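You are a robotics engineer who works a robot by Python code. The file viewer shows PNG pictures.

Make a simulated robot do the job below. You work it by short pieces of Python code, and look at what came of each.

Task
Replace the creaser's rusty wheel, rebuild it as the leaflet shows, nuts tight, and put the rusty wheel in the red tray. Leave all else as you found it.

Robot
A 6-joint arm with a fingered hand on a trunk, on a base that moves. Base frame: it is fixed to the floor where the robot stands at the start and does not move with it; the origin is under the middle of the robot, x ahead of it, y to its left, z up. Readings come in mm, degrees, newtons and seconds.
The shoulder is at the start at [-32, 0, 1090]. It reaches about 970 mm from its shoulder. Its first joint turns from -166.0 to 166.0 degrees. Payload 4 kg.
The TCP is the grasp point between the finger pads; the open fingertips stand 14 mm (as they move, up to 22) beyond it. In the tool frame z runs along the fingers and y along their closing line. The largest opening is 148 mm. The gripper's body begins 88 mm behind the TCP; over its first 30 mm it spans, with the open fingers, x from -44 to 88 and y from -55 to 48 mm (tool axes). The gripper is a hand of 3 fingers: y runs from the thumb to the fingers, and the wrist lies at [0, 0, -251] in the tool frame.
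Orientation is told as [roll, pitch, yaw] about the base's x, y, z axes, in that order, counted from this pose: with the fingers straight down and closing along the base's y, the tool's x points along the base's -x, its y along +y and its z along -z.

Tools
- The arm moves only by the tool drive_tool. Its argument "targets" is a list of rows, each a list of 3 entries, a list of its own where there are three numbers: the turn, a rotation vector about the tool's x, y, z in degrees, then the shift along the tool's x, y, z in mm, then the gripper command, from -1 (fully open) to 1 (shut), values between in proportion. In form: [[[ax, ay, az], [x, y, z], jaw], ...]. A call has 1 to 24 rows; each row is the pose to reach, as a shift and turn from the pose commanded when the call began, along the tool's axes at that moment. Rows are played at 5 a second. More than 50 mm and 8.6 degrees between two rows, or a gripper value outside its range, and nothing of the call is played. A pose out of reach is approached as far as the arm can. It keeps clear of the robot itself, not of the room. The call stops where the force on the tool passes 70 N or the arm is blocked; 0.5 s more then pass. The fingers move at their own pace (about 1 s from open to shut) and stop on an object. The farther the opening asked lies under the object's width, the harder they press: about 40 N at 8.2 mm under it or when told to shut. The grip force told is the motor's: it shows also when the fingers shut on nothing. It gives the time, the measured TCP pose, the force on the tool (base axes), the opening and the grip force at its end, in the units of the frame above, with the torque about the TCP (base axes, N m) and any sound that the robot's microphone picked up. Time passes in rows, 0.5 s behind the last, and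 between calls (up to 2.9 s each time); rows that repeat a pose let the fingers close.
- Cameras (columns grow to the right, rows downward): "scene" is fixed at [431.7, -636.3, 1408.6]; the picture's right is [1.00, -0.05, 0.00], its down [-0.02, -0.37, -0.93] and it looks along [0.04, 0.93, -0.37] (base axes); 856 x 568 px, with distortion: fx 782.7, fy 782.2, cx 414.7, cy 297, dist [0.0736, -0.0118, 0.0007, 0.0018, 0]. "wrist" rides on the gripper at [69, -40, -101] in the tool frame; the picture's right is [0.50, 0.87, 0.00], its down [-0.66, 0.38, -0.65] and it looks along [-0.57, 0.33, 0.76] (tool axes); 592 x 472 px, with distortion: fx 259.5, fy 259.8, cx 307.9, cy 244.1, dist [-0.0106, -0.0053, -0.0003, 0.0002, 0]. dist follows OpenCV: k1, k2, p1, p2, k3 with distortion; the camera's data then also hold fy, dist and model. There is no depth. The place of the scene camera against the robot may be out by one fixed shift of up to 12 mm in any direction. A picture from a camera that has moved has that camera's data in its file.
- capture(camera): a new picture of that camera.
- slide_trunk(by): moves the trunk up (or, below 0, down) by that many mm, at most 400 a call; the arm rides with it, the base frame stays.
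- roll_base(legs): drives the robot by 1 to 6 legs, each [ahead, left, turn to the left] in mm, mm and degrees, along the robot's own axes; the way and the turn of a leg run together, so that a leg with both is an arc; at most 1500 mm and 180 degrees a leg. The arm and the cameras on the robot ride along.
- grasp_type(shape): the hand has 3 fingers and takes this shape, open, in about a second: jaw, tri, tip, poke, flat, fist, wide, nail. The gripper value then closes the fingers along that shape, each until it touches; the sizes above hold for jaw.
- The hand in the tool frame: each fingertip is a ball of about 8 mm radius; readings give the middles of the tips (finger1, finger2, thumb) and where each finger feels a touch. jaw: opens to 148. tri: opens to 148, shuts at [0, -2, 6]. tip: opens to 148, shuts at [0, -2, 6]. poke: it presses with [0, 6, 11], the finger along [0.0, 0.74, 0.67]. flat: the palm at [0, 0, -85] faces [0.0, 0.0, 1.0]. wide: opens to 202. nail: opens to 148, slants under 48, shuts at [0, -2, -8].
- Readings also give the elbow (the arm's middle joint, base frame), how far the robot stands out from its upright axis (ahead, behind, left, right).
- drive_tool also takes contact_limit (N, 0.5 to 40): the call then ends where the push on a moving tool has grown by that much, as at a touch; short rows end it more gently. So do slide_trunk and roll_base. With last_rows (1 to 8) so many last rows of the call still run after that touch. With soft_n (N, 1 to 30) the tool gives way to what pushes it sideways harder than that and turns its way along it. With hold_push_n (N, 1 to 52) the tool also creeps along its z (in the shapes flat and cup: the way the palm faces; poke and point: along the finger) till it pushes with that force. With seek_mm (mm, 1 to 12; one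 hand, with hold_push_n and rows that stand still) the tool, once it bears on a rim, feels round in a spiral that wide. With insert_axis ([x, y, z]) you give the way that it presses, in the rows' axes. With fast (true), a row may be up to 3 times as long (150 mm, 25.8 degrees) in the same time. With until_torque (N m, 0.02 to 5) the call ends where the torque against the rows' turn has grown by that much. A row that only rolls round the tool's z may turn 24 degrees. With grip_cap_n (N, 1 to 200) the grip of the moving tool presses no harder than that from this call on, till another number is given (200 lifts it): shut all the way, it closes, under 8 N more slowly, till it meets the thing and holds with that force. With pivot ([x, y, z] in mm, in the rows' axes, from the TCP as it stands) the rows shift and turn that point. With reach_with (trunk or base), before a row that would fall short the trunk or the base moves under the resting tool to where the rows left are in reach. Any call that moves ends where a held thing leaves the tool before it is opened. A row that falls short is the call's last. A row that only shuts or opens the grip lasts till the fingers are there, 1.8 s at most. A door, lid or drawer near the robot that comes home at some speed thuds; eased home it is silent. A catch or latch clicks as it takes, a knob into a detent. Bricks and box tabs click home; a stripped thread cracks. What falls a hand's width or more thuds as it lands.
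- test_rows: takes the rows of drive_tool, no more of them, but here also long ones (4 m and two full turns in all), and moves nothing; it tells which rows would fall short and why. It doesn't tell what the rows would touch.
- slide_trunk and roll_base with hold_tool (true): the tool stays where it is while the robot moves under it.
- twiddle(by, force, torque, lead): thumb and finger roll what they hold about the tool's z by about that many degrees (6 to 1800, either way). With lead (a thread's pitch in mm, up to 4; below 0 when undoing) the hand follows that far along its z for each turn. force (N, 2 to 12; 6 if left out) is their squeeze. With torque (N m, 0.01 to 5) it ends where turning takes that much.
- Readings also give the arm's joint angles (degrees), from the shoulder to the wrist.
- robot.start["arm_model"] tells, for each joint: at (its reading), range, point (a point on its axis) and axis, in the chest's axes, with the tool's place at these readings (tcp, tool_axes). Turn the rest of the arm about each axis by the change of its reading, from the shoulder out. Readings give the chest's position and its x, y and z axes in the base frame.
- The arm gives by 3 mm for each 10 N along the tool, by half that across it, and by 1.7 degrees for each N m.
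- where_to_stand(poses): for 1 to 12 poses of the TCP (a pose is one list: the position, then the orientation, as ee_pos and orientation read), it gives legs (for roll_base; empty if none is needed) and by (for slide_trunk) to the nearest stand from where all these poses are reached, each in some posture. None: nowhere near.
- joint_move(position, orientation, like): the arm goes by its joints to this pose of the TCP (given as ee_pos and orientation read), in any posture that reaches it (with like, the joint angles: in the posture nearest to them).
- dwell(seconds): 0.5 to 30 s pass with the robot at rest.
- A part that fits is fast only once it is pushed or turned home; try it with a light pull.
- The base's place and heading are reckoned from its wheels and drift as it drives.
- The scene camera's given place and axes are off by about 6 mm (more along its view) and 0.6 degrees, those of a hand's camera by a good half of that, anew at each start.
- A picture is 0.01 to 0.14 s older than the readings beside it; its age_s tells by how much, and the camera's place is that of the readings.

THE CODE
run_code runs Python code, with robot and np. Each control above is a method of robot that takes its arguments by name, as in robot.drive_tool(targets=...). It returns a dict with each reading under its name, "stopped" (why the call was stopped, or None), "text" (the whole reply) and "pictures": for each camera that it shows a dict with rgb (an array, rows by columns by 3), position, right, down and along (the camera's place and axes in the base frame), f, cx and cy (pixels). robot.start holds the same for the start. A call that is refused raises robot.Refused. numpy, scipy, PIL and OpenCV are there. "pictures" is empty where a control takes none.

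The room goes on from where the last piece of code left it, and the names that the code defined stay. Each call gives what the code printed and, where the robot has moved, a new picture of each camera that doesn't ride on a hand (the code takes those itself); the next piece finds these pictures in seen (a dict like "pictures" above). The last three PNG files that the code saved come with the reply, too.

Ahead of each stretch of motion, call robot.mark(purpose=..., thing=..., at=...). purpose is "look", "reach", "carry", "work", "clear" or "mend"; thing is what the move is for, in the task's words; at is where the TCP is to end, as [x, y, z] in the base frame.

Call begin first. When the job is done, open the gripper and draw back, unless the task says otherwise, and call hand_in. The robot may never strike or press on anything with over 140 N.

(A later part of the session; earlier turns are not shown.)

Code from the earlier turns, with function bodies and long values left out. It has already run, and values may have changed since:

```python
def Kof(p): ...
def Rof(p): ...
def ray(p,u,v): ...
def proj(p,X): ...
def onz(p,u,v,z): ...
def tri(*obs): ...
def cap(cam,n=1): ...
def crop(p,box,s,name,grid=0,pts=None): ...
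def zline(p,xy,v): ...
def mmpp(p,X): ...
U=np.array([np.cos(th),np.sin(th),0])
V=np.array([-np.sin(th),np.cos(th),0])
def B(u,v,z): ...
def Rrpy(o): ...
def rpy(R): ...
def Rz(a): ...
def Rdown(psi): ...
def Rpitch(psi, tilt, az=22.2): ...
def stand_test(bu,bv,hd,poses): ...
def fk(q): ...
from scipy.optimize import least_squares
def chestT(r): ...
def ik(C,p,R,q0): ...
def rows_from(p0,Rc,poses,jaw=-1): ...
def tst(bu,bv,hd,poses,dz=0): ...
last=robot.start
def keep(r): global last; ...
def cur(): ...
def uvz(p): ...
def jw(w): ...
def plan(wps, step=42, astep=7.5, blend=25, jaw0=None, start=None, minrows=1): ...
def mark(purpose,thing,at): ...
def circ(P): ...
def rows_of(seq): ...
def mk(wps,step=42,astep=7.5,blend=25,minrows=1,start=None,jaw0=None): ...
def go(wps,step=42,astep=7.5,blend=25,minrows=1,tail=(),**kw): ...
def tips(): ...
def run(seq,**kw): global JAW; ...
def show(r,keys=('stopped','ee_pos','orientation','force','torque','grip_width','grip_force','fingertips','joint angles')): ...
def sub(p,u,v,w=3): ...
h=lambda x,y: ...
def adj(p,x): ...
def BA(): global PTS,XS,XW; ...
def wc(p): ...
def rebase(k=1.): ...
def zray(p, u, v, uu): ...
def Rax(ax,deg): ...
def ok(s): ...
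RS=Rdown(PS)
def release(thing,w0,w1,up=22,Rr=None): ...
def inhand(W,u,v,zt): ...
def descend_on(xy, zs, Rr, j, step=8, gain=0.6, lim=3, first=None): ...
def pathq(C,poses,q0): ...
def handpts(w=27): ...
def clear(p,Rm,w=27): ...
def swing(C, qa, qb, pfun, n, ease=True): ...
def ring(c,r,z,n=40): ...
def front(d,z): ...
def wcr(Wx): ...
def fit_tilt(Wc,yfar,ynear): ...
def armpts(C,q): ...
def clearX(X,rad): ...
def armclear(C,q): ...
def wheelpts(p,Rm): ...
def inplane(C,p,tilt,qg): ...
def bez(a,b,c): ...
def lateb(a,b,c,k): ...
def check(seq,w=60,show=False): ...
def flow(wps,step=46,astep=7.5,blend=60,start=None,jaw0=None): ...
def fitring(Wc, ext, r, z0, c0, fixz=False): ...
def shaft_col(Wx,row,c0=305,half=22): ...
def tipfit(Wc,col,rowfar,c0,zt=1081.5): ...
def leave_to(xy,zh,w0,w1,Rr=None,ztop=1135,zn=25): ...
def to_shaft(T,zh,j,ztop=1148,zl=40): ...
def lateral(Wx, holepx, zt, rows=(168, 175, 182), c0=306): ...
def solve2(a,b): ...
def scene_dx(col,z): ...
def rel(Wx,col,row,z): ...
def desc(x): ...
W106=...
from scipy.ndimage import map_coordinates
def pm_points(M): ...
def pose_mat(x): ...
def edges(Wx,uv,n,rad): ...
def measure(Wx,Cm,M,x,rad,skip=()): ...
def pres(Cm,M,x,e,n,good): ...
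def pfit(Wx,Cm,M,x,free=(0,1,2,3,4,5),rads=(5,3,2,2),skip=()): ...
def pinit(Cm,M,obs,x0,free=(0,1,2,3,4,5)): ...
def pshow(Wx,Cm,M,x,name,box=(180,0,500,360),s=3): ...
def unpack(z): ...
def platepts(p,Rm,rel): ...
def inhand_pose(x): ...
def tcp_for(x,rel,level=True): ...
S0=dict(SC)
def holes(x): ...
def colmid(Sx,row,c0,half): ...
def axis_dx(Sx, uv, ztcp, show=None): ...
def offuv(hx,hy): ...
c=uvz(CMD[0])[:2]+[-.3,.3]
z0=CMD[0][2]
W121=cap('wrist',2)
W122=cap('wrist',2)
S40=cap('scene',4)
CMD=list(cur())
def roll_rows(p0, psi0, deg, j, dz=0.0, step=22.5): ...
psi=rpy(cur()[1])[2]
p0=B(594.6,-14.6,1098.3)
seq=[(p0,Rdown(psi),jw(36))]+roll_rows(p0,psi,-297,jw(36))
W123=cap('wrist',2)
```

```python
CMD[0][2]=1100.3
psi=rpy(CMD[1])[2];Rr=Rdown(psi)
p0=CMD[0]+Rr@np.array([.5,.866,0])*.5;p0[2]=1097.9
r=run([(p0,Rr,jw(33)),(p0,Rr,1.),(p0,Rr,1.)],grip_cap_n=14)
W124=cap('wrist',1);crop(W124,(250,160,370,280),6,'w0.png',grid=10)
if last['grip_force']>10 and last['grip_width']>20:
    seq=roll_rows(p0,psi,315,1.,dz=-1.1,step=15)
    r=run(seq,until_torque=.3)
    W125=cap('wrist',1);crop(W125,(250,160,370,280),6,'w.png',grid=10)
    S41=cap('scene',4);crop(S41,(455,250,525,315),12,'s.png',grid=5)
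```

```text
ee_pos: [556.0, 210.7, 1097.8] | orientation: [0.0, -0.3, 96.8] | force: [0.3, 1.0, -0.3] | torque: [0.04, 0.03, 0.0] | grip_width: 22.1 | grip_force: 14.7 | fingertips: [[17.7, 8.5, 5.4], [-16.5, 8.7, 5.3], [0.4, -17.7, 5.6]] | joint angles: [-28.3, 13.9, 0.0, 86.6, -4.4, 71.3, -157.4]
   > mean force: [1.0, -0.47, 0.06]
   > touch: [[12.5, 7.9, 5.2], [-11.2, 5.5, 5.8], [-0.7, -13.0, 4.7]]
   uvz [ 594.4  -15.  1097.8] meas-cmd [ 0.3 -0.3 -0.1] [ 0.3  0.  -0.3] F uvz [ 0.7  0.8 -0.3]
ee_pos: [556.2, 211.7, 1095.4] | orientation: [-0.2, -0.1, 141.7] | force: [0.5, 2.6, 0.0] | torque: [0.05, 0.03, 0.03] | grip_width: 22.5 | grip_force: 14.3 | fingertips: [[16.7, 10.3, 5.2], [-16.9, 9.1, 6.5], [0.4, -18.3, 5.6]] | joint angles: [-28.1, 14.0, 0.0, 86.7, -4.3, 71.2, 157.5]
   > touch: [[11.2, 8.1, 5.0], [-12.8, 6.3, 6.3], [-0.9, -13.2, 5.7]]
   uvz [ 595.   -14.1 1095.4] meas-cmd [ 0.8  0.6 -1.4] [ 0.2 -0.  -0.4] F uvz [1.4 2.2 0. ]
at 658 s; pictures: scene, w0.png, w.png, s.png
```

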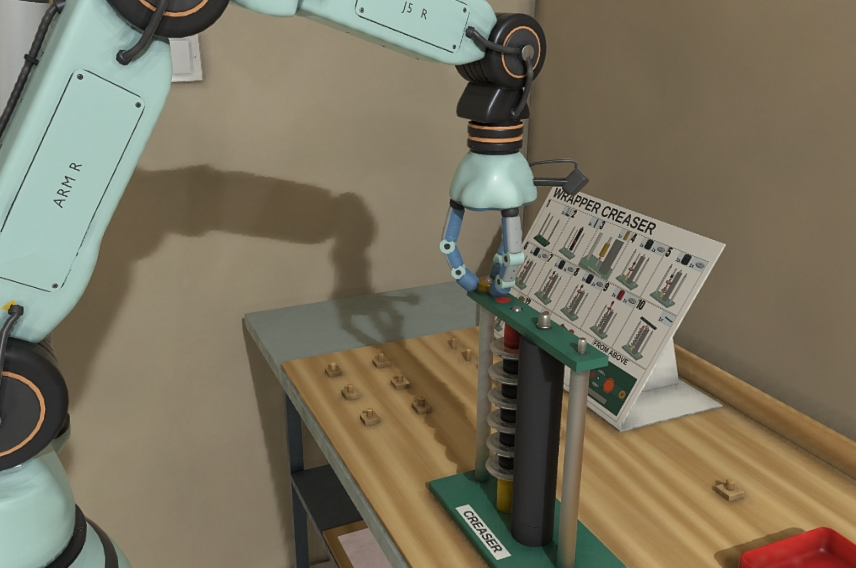

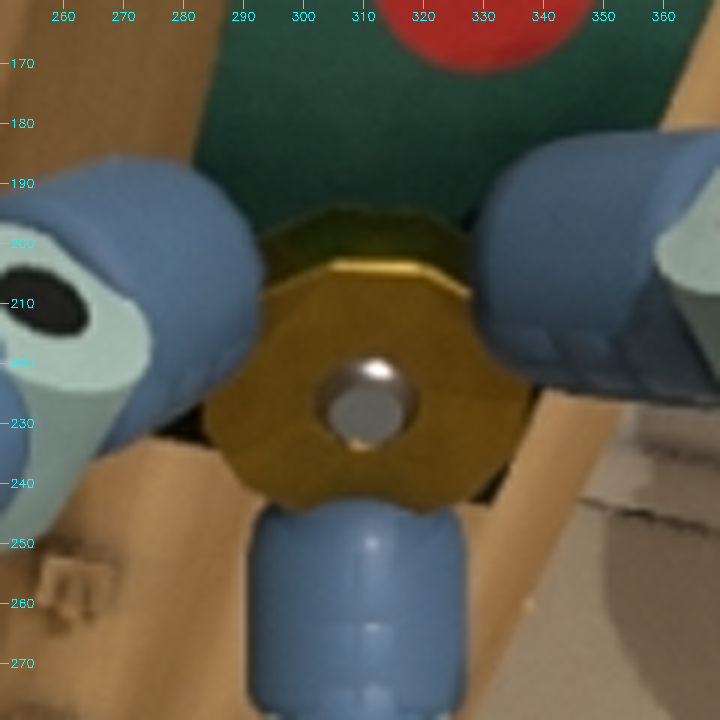

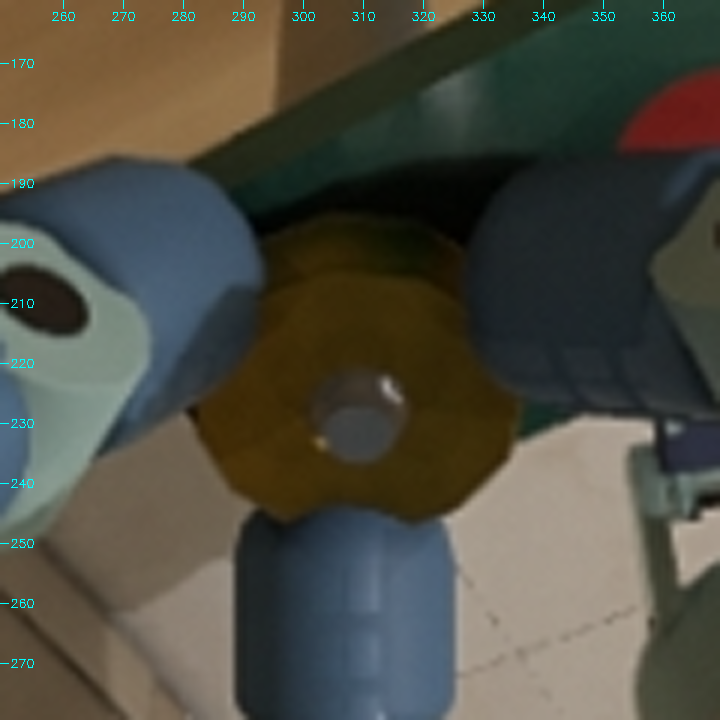

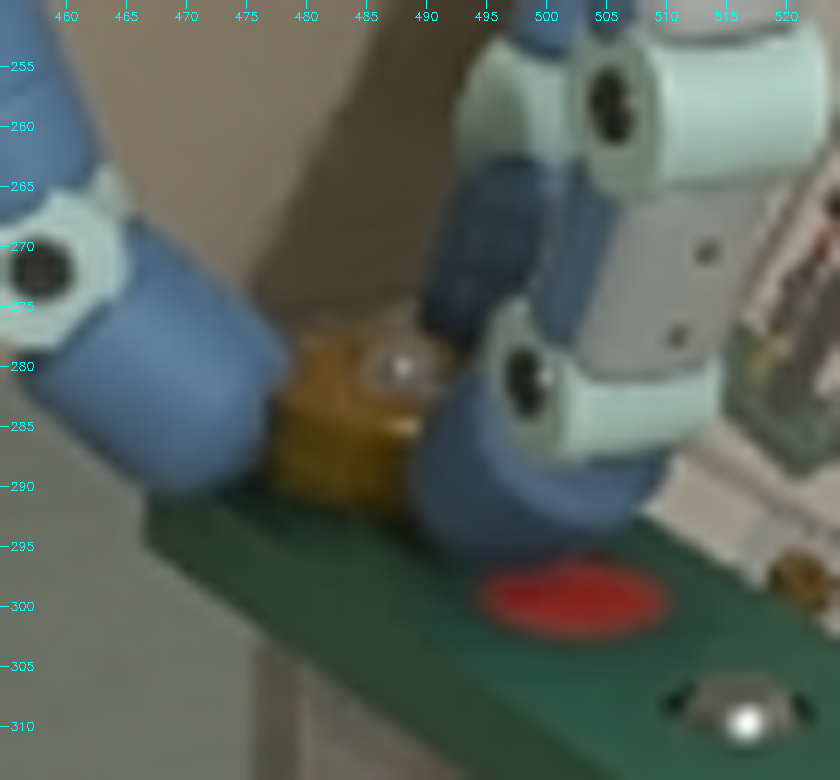

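```python
psi=rpy(CMD[1])[2];p0=CMD[0].copy();p1=p0+[0,0,1.8]-V*.4
seq=[(p0,Rdown(psi),jw(33)),(p1,Rdown(psi),jw(36))]+roll_rows(p1,psi,-240,jw(36))
psi2=psi+240;p2=p1-[0,0,1.3]
seq+=[(p2,Rdown(psi2),jw(33)),(p2,Rdown(psi2),1.),(p2,Rdown(psi2),1.)]
r=run(seq,grip_cap_n=22)
W126=cap('wrist',1);crop(W126,(250,160,370,280),6,'w0.png',grid=10)
if last['grip_force']>15 and last['grip_width']>19:
    y0=last['joint angles'][6]
    seq=roll_rows(p2,psi2,192,1.,dz=-.5,step=8)
    r=run(seq,until_torque=.25);print('turned',last['joint angles'][6]-y0)
    W127=cap('wrist',1);crop(W127,(250,160,370,280),6,'w.png',grid=10)
    S42=cap('scene',4);crop(S42,(455,250,525,315),12,'s.png',grid=5)
```

```text
ee_pos: [556.0, 212.0, 1095.1] | orientation: [0.1, -0.1, 21.9] | force: [-1.4, 0.5, 0.4] | torque: [-0.03, -0.01, 0.02] | grip_width: 32.0 | grip_force: 17.5 | fingertips: [[15.8, 9.0, 3.8], [-15.4, 9.2, 3.6], [0.3, -18.1, 1.9]] | joint angles: [-28.3, 14.0, 0.0, 86.8, -4.6, 71.0, -82.3]
   > mean force: [-0.52, 0.64, 0.07]
   > touch: [[12.3, 7.1, 3.4], [-11.1, 6.7, 3.5], [2.4, -13.0, 3.0]]
   uvz [ 594.9  -13.8 1095.1] meas-cmd [ 0.8  1.3 -2.2] [ 0.1 -0.1 -0.2] F uvz [-1.1  1.   0.4]
ee_pos: [555.4, 210.9, 1101.1] | orientation: [-0.6, 0.4, -141.4] | force: [-1.5, -1.0, -0.8] | torque: [0.08, 0.08, 0.1] | grip_width: 28.6 | grip_force: 22.0 | fingertips: [[17.2, 0.9, 2.1], [-7.6, 14.4, 1.7], [-0.4, -13.9, 1.2]] | joint angles: [-28.0, 13.6, 0.0, 86.5, -3.9, 71.6, 80.4]
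   > touch: [[13.6, 3.2, 11.3], [-7.7, 9.9, 10.9], [1.6, -14.0, 9.8]]
   > stopped in row 21: the torque grew by the amount asked; the commanded pose is now the measured one
   (CMD reset to the reading)
   uvz [ 593.9  -14.6 1101.1] meas-cmd [0. 0. 0.] [0. 0. 0.] F uvz [-1.8 -0.4 -0.8]
turned 162.7
at 668 s; pictures: scene, w0.png, w.png, s.png
```

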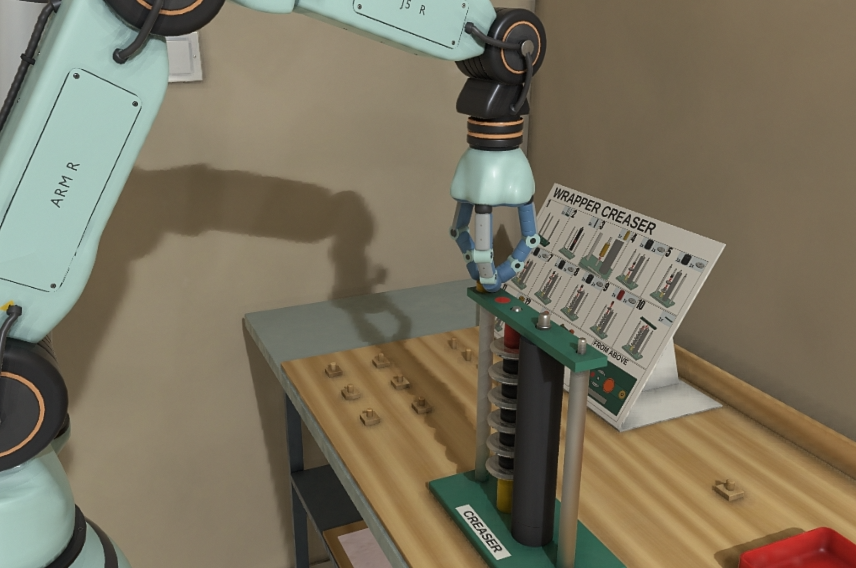

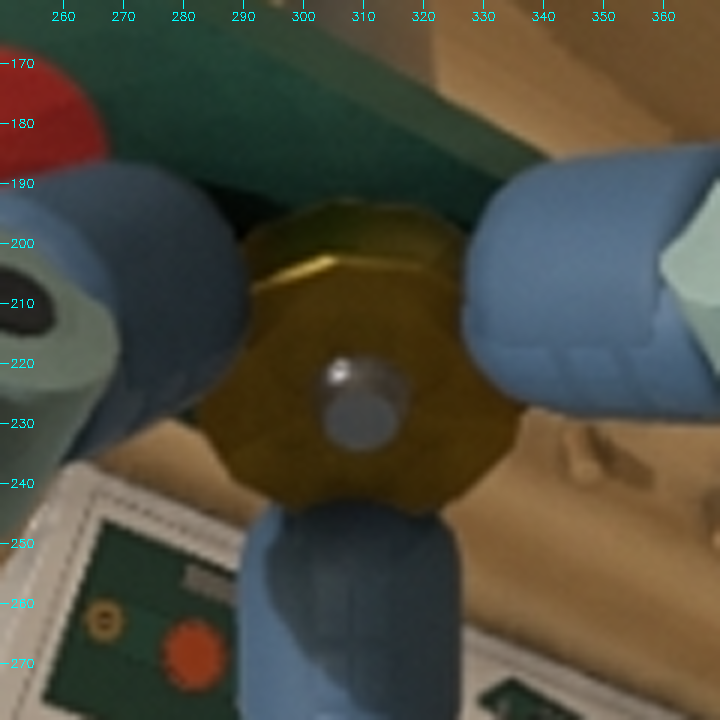

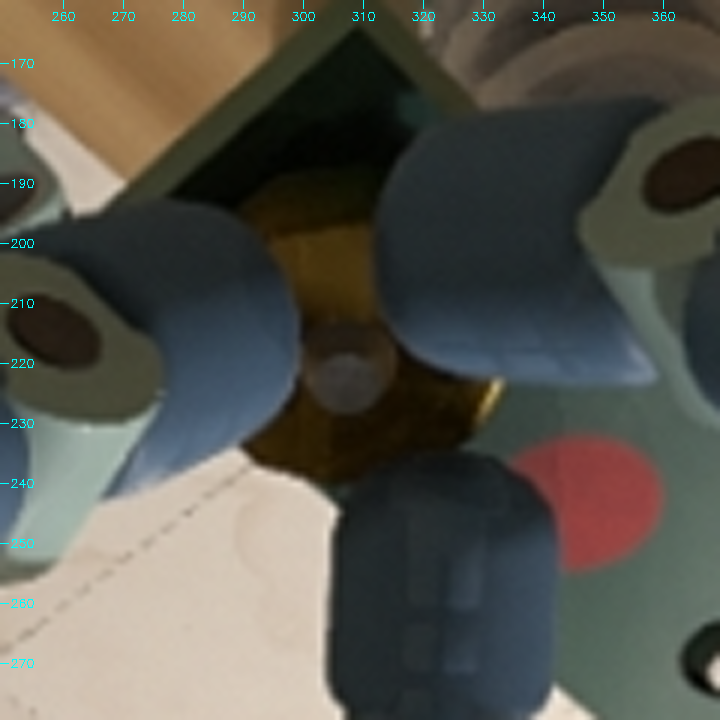

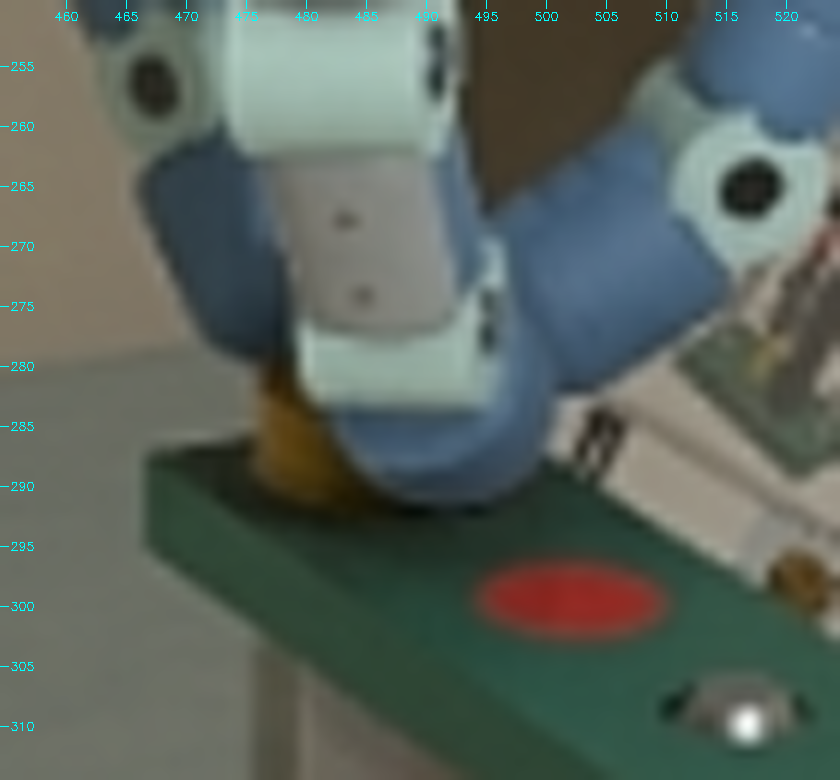

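```python
psi=rpy(cur()[1])[2];Rr=Rdown(psi);p0=B(594.4,-14.5,1101.1)
r=run([(p0,Rr,jw(28)),(p0,Rr,jw(36))])
r=run([(p0-[0,0,d],Rr,jw(35)) for d in (2,3.4,4.4,5.2,6,6.8)],contact_limit=2)
W128=cap('wrist',3);crop(W128,(270,180,350,260),12,'w.png',grid=10)
def nut_angle(Wx,z=1090.3,show=False):
    # phase of the 12-sided outline on the far half of the nut's top, in the bench frame (mod 30 degrees)
    Wc=wcr(Wx);img=Wx['rgb'].astype(float);c=uvz(cur()[0])[:2].copy();best=None
    A=np.radians(np.arange(0,360,2.));rs=np.arange(10.5,17,.05)
    for it in range(3):
        R_=[]
        for a in A:
            uv=proj(Wc,np.array([B(c[0]+r_*np.cos(a),c[1]+r_*np.sin(a),z) for r_ in rs]));col=np.stack([map_coordinates(img[...,k],[uv[:,1],uv[:,0]],order=1) for k in range(3)],1)
            g=np.linalg.norm(col[8:]-col[:-8],axis=1);i=g.argmax();lo,hi=max(i-8,0),i+9;w=np.maximum(g[lo:hi]-.5*g[i],0)+1e-9;R_.append((rs[4:-4][lo:hi]*w).sum()/w.sum())
        R_=np.array(R_)
        def f(x):
            P=np.c_[R_*np.cos(A),R_*np.sin(A)]-x[:2];ang=np.degrees(np.arctan2(P[:,1],P[:,0]));d=(ang-x[3])%30-15
            return np.hypot(*P.T)*np.cos(np.radians(d))-x[2]
        sols=[least_squares(f,[0,0,13.5,ph],loss='cauchy',f_scale=.08) for ph in range(0,30,5)];s=min(sols,key=lambda s:s.cost);c=c+s.x[:2]
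    print('nut centre',c,'flat r',round(s.x[2],2),'vertex angle',round(s.x[3]%30,1),'costs',[round(t.cost,2) for t in sols]);return s.x[3]%30
a0=nut_angle(W128)
```

```text
ee_pos: [557.4, 211.1, 1099.7] | orientation: [0.3, 0.2, -141.4] | force: [-0.2, -0.6, 0.2] | torque: [0.02, -0.01, -0.01] | grip_width: 35.8 | grip_force: 0.0 | fingertips: [[23.0, 13.1, 5.5], [-22.3, 13.9, 5.5], [-0.3, -26.1, 5.6]] | joint angles: [-28.5, 13.7, 0.0, 86.4, -4.9, 71.6, 81.2]
   uvz [ 595.8  -15.2 1099.7] meas-cmd [ 1.4 -0.7 -1.4] [-0.1 -0.3 -0. ] F uvz [-0.4 -0.5  0.2]
ee_pos: [556.7, 210.4, 1096.4] | orientation: [0.3, 0.2, -141.4] | force: [-0.1, 0.1, 0.5] | torque: [-0.06, -0.02, -0.03] | grip_width: 34.2 | grip_force: 0.0 | fingertips: [[22.2, 12.8, 5.7], [-21.8, 12.7, 5.9], [-0.1, -25.1, 5.8]] | joint angles: [-28.5, 13.9, 0.0, 87.0, -4.9, 71.0, 81.2]
   > stopped in row 5: the force on the tool changed by as much as was asked; the commanded pose now lies on the row's line, as far along as the tool got
   uvz [ 594.9  -15.5 1096.4] meas-cmd [ 0.5 -1.   0. ] [-0.1 -0.3 -0. ] F uvz [-0.1  0.1  0.5]
nut centre [594.  -17.1] flat r 13.98 vertex angle 12.1 costs [np.float64(0.88), np.float64(0.88), np.float64(0.88), np.float64(0.88), np.float64(0.88), np.float64(0.88)]
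at 671 s; pictures: scene, w.png
```

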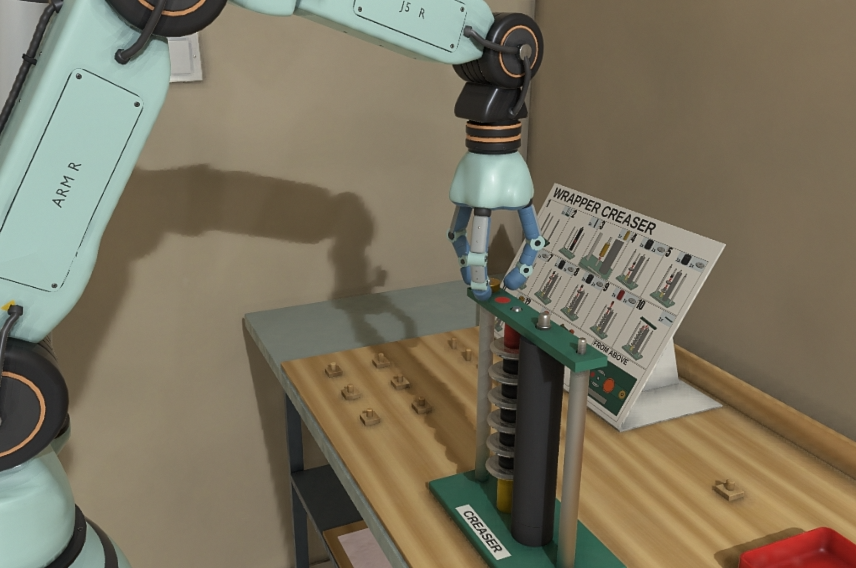

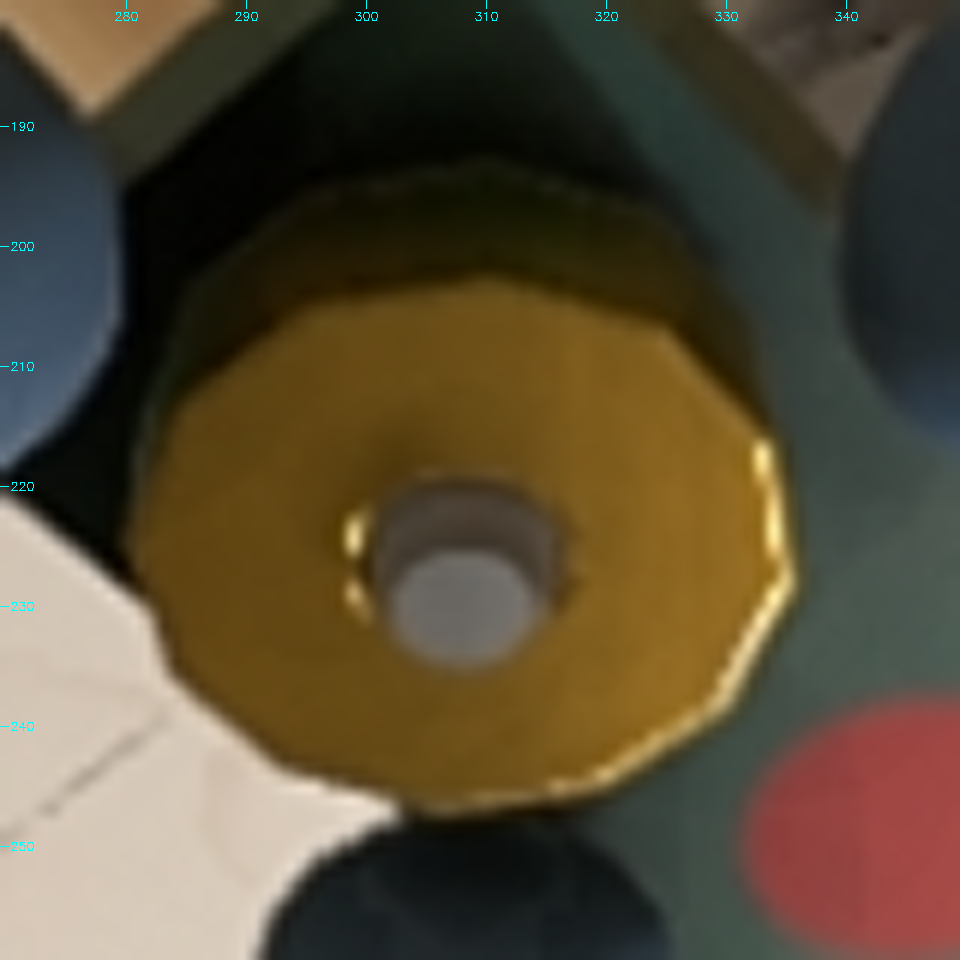

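```python
r=keep(robot.twiddle(by=60,force=12,torque=.45,lead=1.25));print(uvz(cur()[0]),last['clock'])
W129=cap('wrist',3);crop(W129,(270,180,350,260),12,'w.png',grid=10)
a1=nut_angle(W129)
S43=cap('scene',4);crop(S43,(455,250,525,315),12,'s.png',grid=5)
```

```text
ee_pos: [560.0, 209.9, 1097.1] | orientation: [-0.1, 0.4, 158.6] | force: [0.1, -0.9, -0.2] | torque: [-0.03, 0.01, 0.0] | grip_width: 34.8 | grip_force: 0.1 | fingertips: [[20.5, 12.8, 4.7], [-20.5, 13.1, 6.0], [-0.3, -25.9, 6.8]] | joint angles: [-28.0, 14.1, 0.0, 86.5, -4.8, 71.1, 140.7]
   > mean force: [-0.63, -1.08, -0.1]
   > fingers rolled: 60.0
   > strokes: 1
[ 597.8  -17.3 1097.1] 678.7
nut centre [597.3 -13.4] flat r 15.75 vertex angle 7.0 costs [np.float64(2.6), np.float64(2.6), np.float64(2.85), np.float64(2.41), np.float64(2.41), np.float64(2.39)]
at 679 s; pictures: scene, w.png, s.png
```

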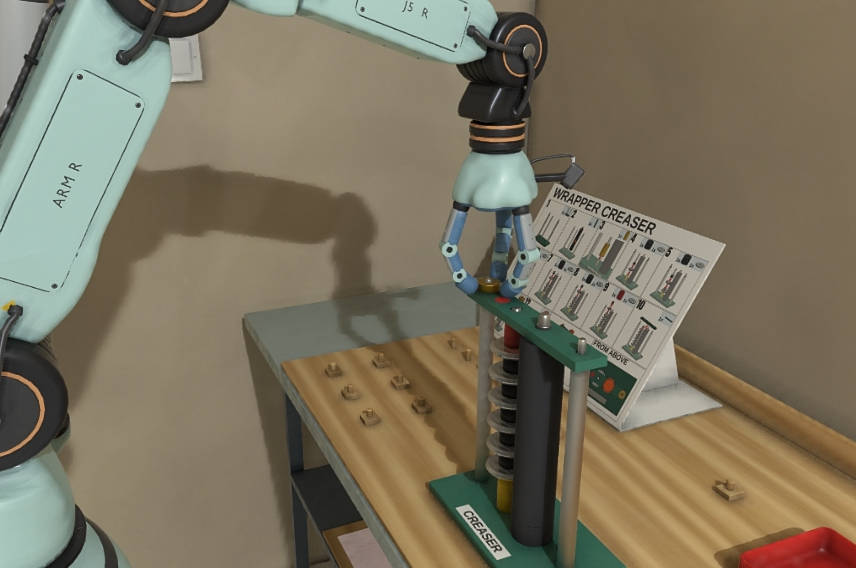

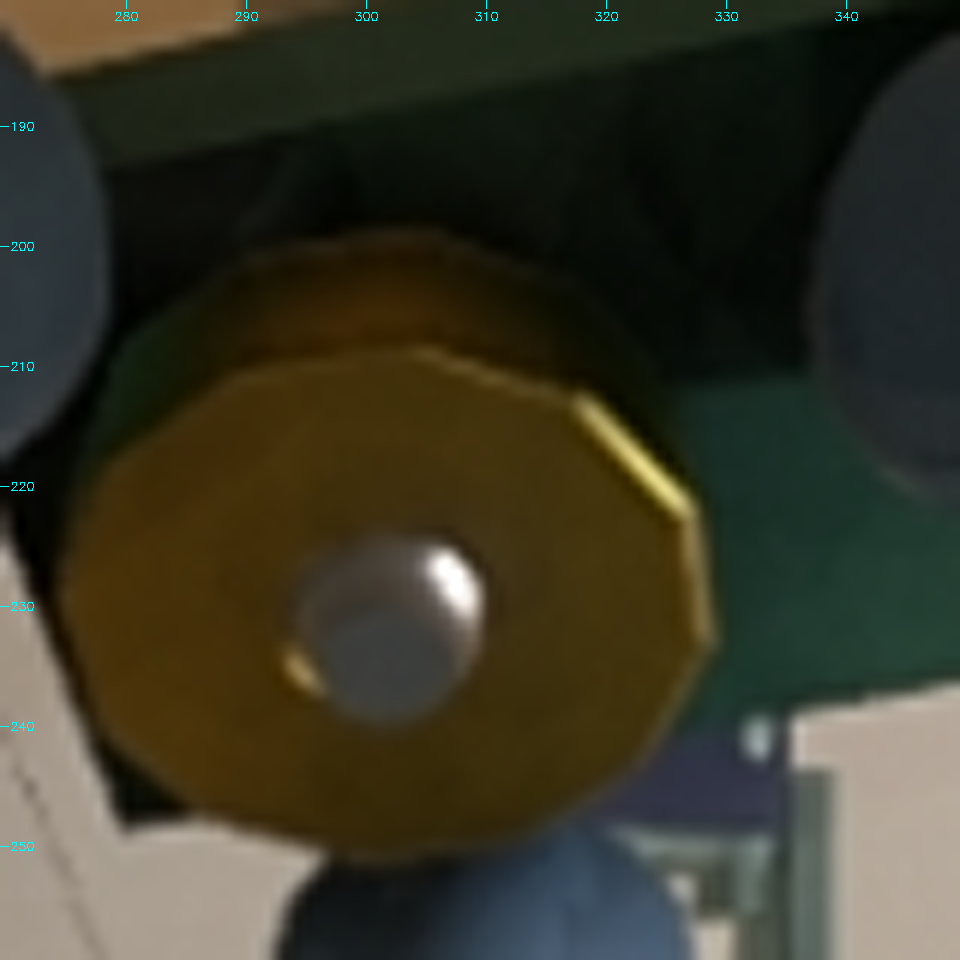

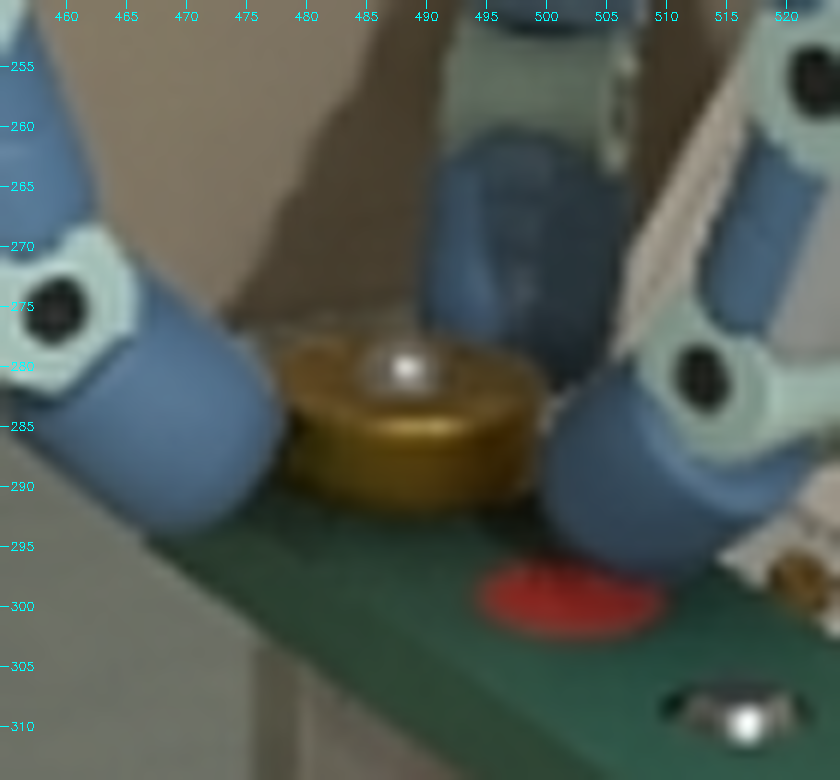

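```python
def nut_angle2(Wx,px,z=1090.3):
    global _c
    Wc=wcr(Wx);img=Wx['rgb'].astype(float);c=uvz(onz(Wc,*px,z))[:2]
    A=np.radians(np.arange(0,360,2.));rs=np.arange(12,16.2,.05)
    for it in range(3):
        R_=[]
        for a in A:
            uv=proj(Wc,np.array([B(c[0]+r_*np.cos(a),c[1]+r_*np.sin(a),z) for r_ in rs]));col=np.stack([map_coordinates(img[...,k],[uv[:,1],uv[:,0]],order=1) for k in range(3)],1)
            g=np.linalg.norm(col[8:]-col[:-8],axis=1);i=g.argmax();lo,hi=max(i-8,0),i+9;w=np.maximum(g[lo:hi]-.5*g[i],0)+1e-9;R_.append((rs[4:-4][lo:hi]*w).sum()/w.sum())
        R_=np.array(R_)
        def f(x):
            P=np.c_[R_*np.cos(A),R_*np.sin(A)]-x[:2];ang=np.degrees(np.arctan2(P[:,1],P[:,0]));d=(ang-x[3])%30-15
            return np.hypot(*P.T)*np.cos(np.radians(d))-x[2]
        sols=[least_squares(f,[0,0,13.9,ph],loss='cauchy',f_scale=.08) for ph in range(0,30,5)];s=min(sols,key=lambda s:s.cost);c=c+s.x[:2]
    print('nut centre',c,'rel TCP',c-uvz(cur()[0])[:2],'flat r',round(s.x[2],2),'vertex angle',round(s.x[3]%30,1),'cost',round(s.cost,2));_c=c;return s.x[3]%30
a1=nut_angle2(W129,(301.7,231.5))
CMD=list(cur());JAW=jw(35)
psi=rpy(cur()[1])[2];Rr=Rdown(psi);p0=B(594.5,-14.4,1097.3)
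r=run([(p0+[0,0,.7],Rr,jw(36)),(p0,Rr,jw(35))])
W130=cap('wrist',3);crop(W130,(270,180,350,260),10,'w0.png',grid=10);a1=nut_angle2(W130,(308.5,226.5))
```

```text
nut centre [593.5 -13.1] rel TCP [-4.3  4.2] flat r 14.11 vertex angle 10.5 cost 1.37
ee_pos: [554.6, 209.9, 1096.2] | orientation: [0.1, 0.1, 158.6] | force: [1.2, -0.8, -1.1] | torque: [0.0, 0.0, 0.01] | grip_width: 33.4 | grip_force: 0.0 | fingertips: [[22.3, 12.2, 6.5], [-22.6, 13.2, 6.4], [-0.3, -25.9, 6.8]] | joint angles: [-28.2, 13.9, 0.0, 86.7, -4.6, 71.5, 140.9]
   uvz [ 592.8  -15.2 1096.2] meas-cmd [-1.7 -0.8 -1.1] [-0.1 -0.1 -0. ] F uvz [ 0.8 -1.2 -1.1]
nut centre [592.7 -13.8] rel TCP [-0.1  1.4] flat r 13.86 vertex angle 9.8 cost 1.58
at 680 s; pictures: scene, w0.png
```

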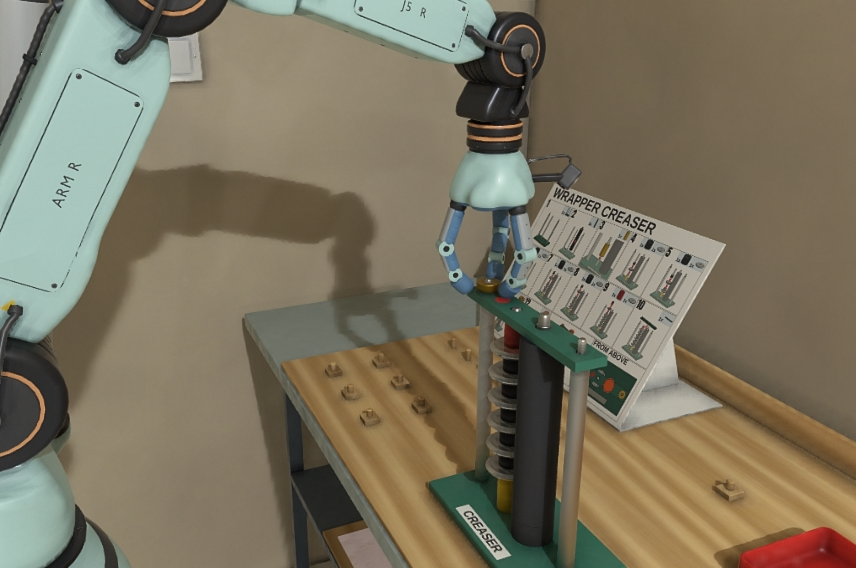

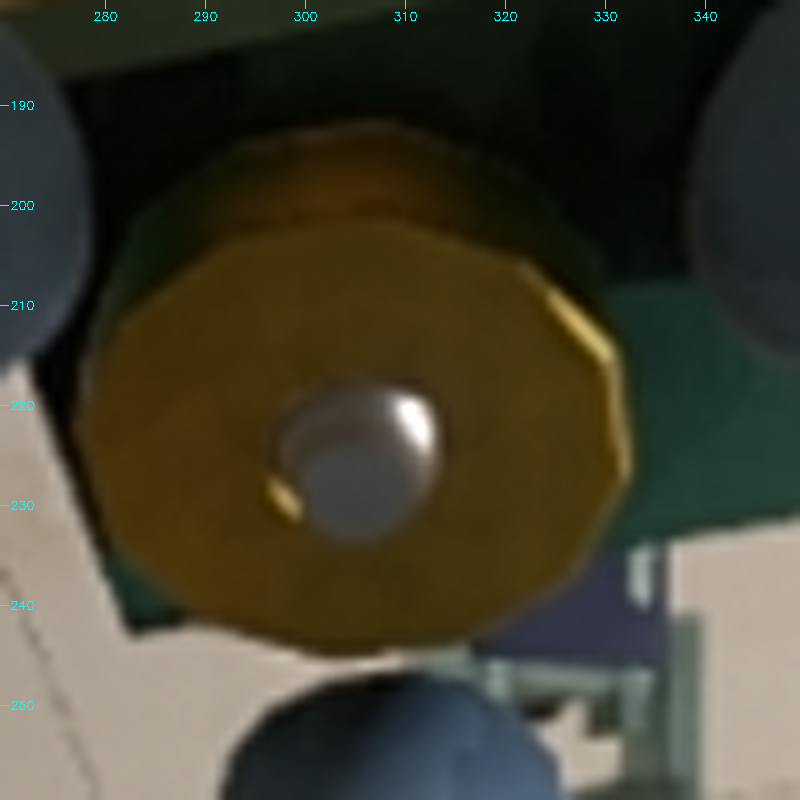

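```python
p0=CMD[0]+U*.5+V*1.3-np.array([0,0,.5])
seq=[(p0,Rr,jw(32)),(p0,Rr,1.),(p0,Rr,1.)]+roll_rows(p0,psi,22,1.,step=5.5)
seq+=[seq[-1]]*2
r=run(seq,grip_cap_n=15,until_torque=.5)
W131=cap('wrist',2);crop(W131,(250,160,370,280),7,'w.png',grid=10)
```

```text
ee_pos: [555.0, 210.9, 1096.8] | orientation: [0.2, 0.0, 137.0] | force: [-0.6, -1.0, 0.4] | torque: [0.01, -0.02, 0.24] | grip_width: 21.8 | grip_force: 14.4 | fingertips: [[16.6, 9.0, 5.0], [-13.1, 11.4, 4.7], [0.4, -19.2, 5.6]] | joint angles: [-28.3, 13.9, 0.0, 86.9, -4.6, 71.2, 162.6]
   > mean force: [-0.73, 0.2, -0.04]
   > touch: [[11.6, 6.3, 5.6], [-9.8, 7.4, 5.8], [0.6, -13.8, 5.6]]
   uvz [ 593.5  -14.4 1096.8] meas-cmd [-1.5 -1.3  0. ] [-0.1  0.1  0.4] F uvz [-0.9 -0.7  0.4]
at 682 s; pictures: scene, w.png
```

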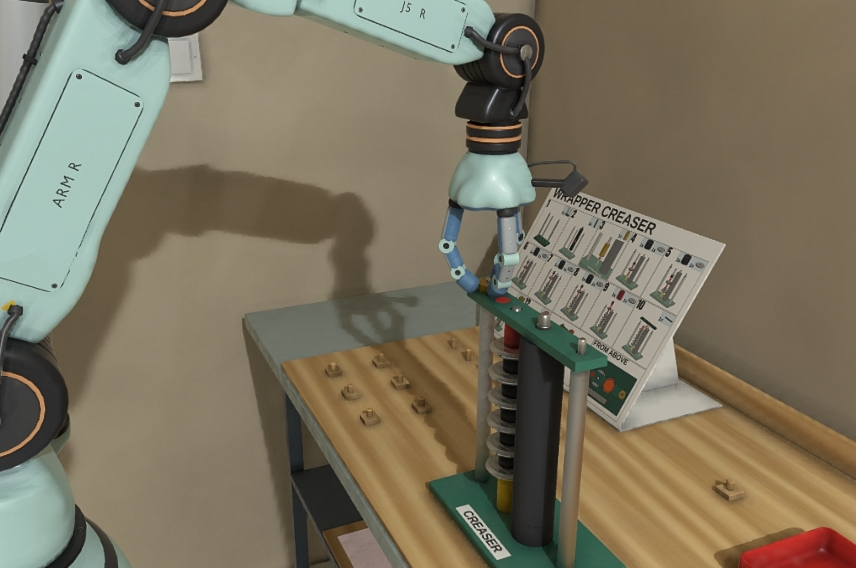

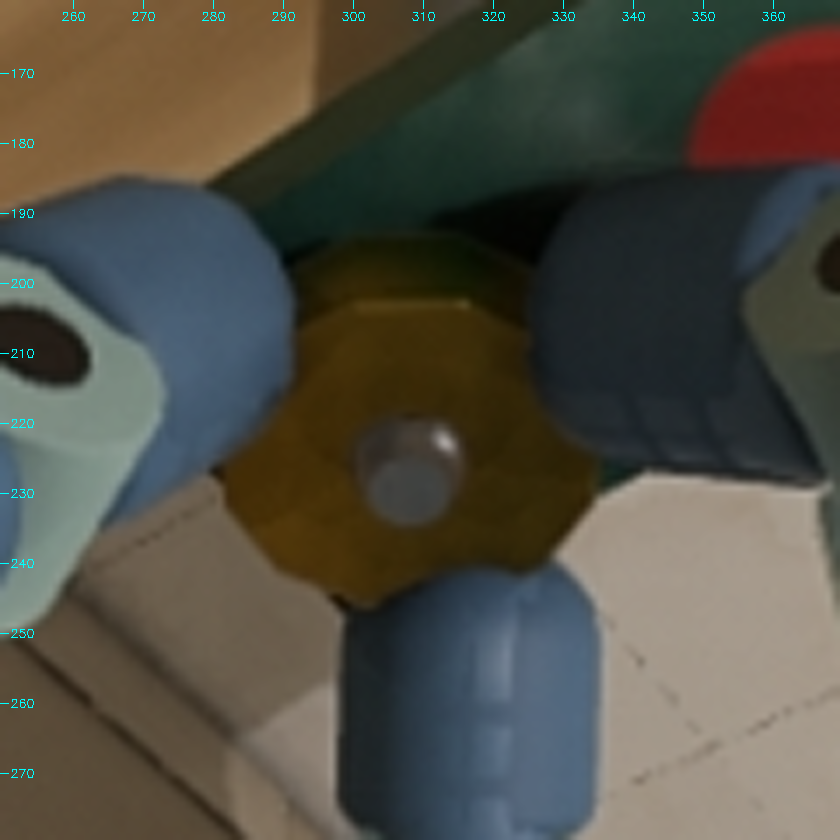

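```python
NR=uvz(onz(wc(W106),*h(79,232),817.4))[:2];print(NR)
NR=(NR+np.array([516,-422.]))/2
c=CMD[0].copy();Rr=CMD[1];psi=rpy(Rr)[2]
mark('clear','left nut',c+[0,0,35])
r=run([(c,Rr,jw(30)),(c+[0,0,1.5],Rr,jw(38)),(c+[0,0,12],Rr,jw(40)),(c+[0,0,34],Rdown(psi+6),jw(42))])
mark('reach','right nut',B(*NR,823.5))
RN=Rdown(-75)
seq=flow([(B(535,-200,1138),Rdown(200),jw(44)),(B(518,-350,1050),Rdown(250),jw(44)),(B(*NR,930),Rdown(278),jw(44)),(B(*NR,858),RN,jw(44))],step=44,astep=8,blend=70)
if check(seq)>15 and ok(seq):
    r=run(seq)
    W132=cap('wrist',2);Wc=wcr(W132);crop(W132,(250,130,370,240),8,'w.png',grid=10,pts=proj(Wc,np.vstack([ring(NR,14,817.4,24),ring(NR,4.3,817.4,12)])))
    S44=cap('scene',8);crop(S44,(465,268,515,302),16,'s.png',grid=5);crop(S0,(465,268,515,302),16,'s0.png',grid=5)
```

```text
[ 513.3 -423.6]
ee_pos: [554.2, 211.0, 1128.9] | orientation: [0.2, 0.0, 142.8] | force: [0.0, -0.7, -0.5] | torque: [0.02, -0.04, 0.01] | grip_width: 42.6 | grip_force: 0.0 | fingertips: [[25.3, 15.1, 6.0], [-24.5, 15.1, 6.2], [0.2, -29.6, 5.9]] | joint angles: [-28.7, 13.1, 0.0, 82.6, -4.5, 76.4, 156.7]
   uvz [ 592.8  -14.  1128.9] meas-cmd [-2.2 -0.9 -1.9] [-0.2  0.1  0.2] F uvz [-0.3 -0.6 -0.5]
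rows 20 least clearance 24.0 ik err 0.0 end q [ 19.  38.   0.  87.   4.  46. -37.]
ee_pos: [637.2, -201.7, 860.0] | orientation: [-0.1, -0.1, -74.9] | force: [0.8, 0.5, -0.5] | torque: [-0.01, 0.02, -0.02] | grip_width: 42.9 | grip_force: 0.1 | fingertips: [[25.3, 15.1, 6.0], [-26.3, 14.8, 5.8], [0.2, -29.6, 5.9]] | joint angles: [19.4, 37.9, 0.0, 86.7, 4.0, 46.8, -36.9]
   uvz [ 513.8 -427.5  860. ] meas-cmd [-0.9 -4.7  2. ] [-0.1  0.1  0.1] F uvz [ 0.9  0.2 -0.5]
at 688 s; pictures: scene, w.png, s.png, s0.png
```

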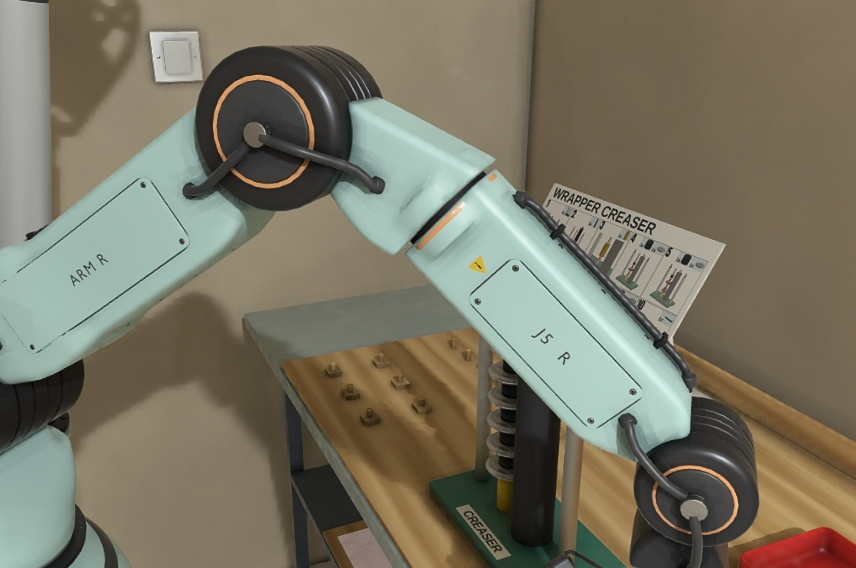

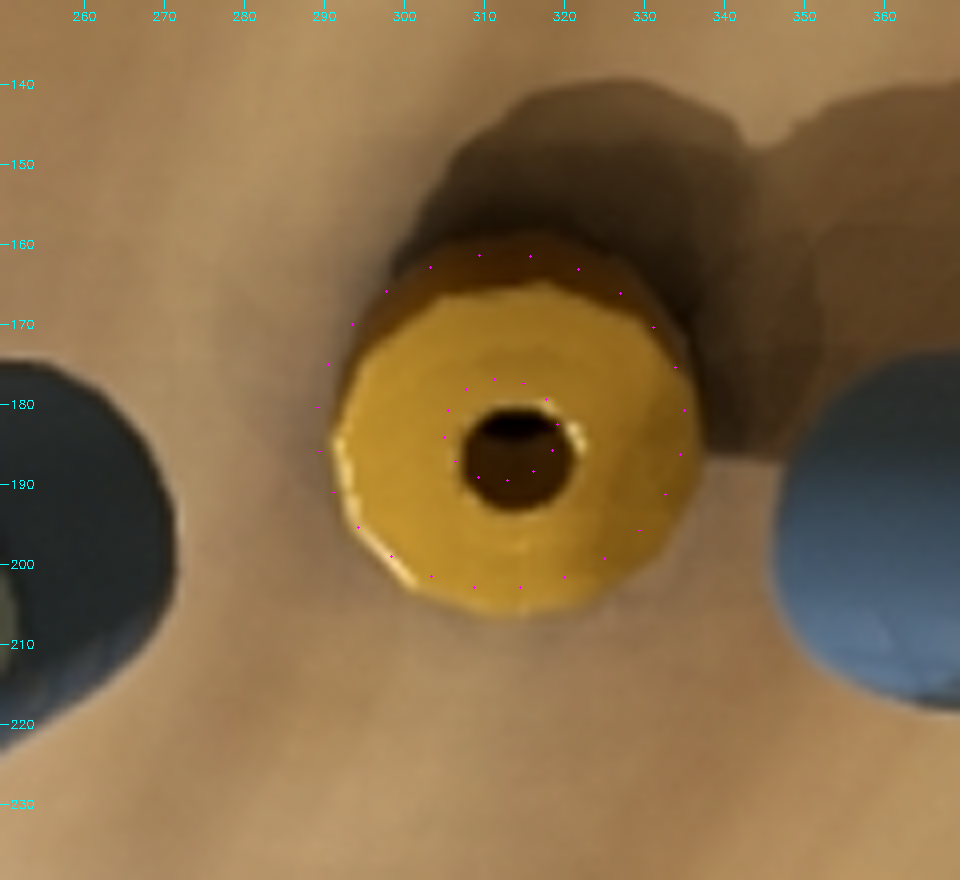

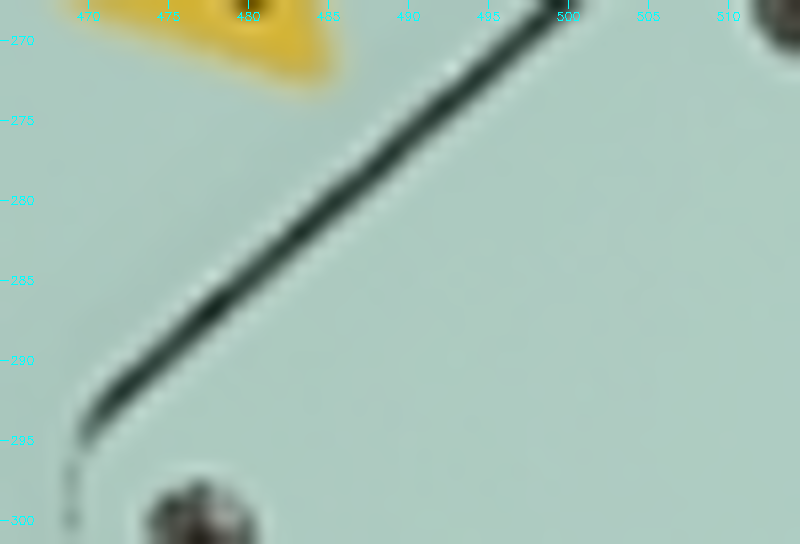

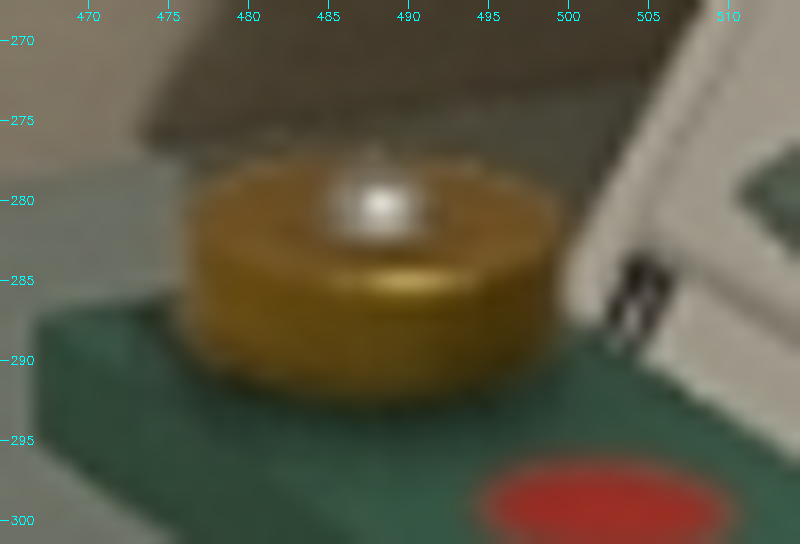

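```python
d=rel(W132,314.3,186.8,817.4);xy=uvz(cur()[0])[:2]+d;print(d,xy)
c=xy+[1.2,2.2]
seq=[(B(*c,z),RN,jw(42)) for z in (851,841,832,827.5,825.5,824.2,823,821.8,820.6)]
r=run(seq,contact_limit=2.5)
W133=cap('wrist',1);crop(W133,(240,170,380,290),6,'w0.png',grid=10)
```

```text
[3.1 3.1] [ 516.8 -424.4]
ee_pos: [639.8, -197.9, 825.3] | orientation: [-0.1, -0.1, -74.9] | force: [0.1, 0.4, 0.5] | torque: [0.03, -0.01, -0.03] | grip_width: 43.0 | grip_force: 0.1 | fingertips: [[24.3, 13.8, 5.9], [-25.8, 13.8, 6.3], [0.2, -29.6, 5.9]] | joint angles: [18.8, 41.6, 0.0, 86.3, 4.1, 43.5, -36.5]
   > touch: [[23.8, 14.7, 15.0], -, -]
   > stopped in row 9: the force on the tool changed by as much as was asked; the commanded pose now lies on the row's line, as far along as the tool got
   uvz [ 517.6 -425.   825.3] meas-cmd [-0.4 -2.8  0. ] [-0.1  0.1  0.1] F uvz [0.2 0.3 0.5]
at 691 s; pictures: scene, w0.png
```

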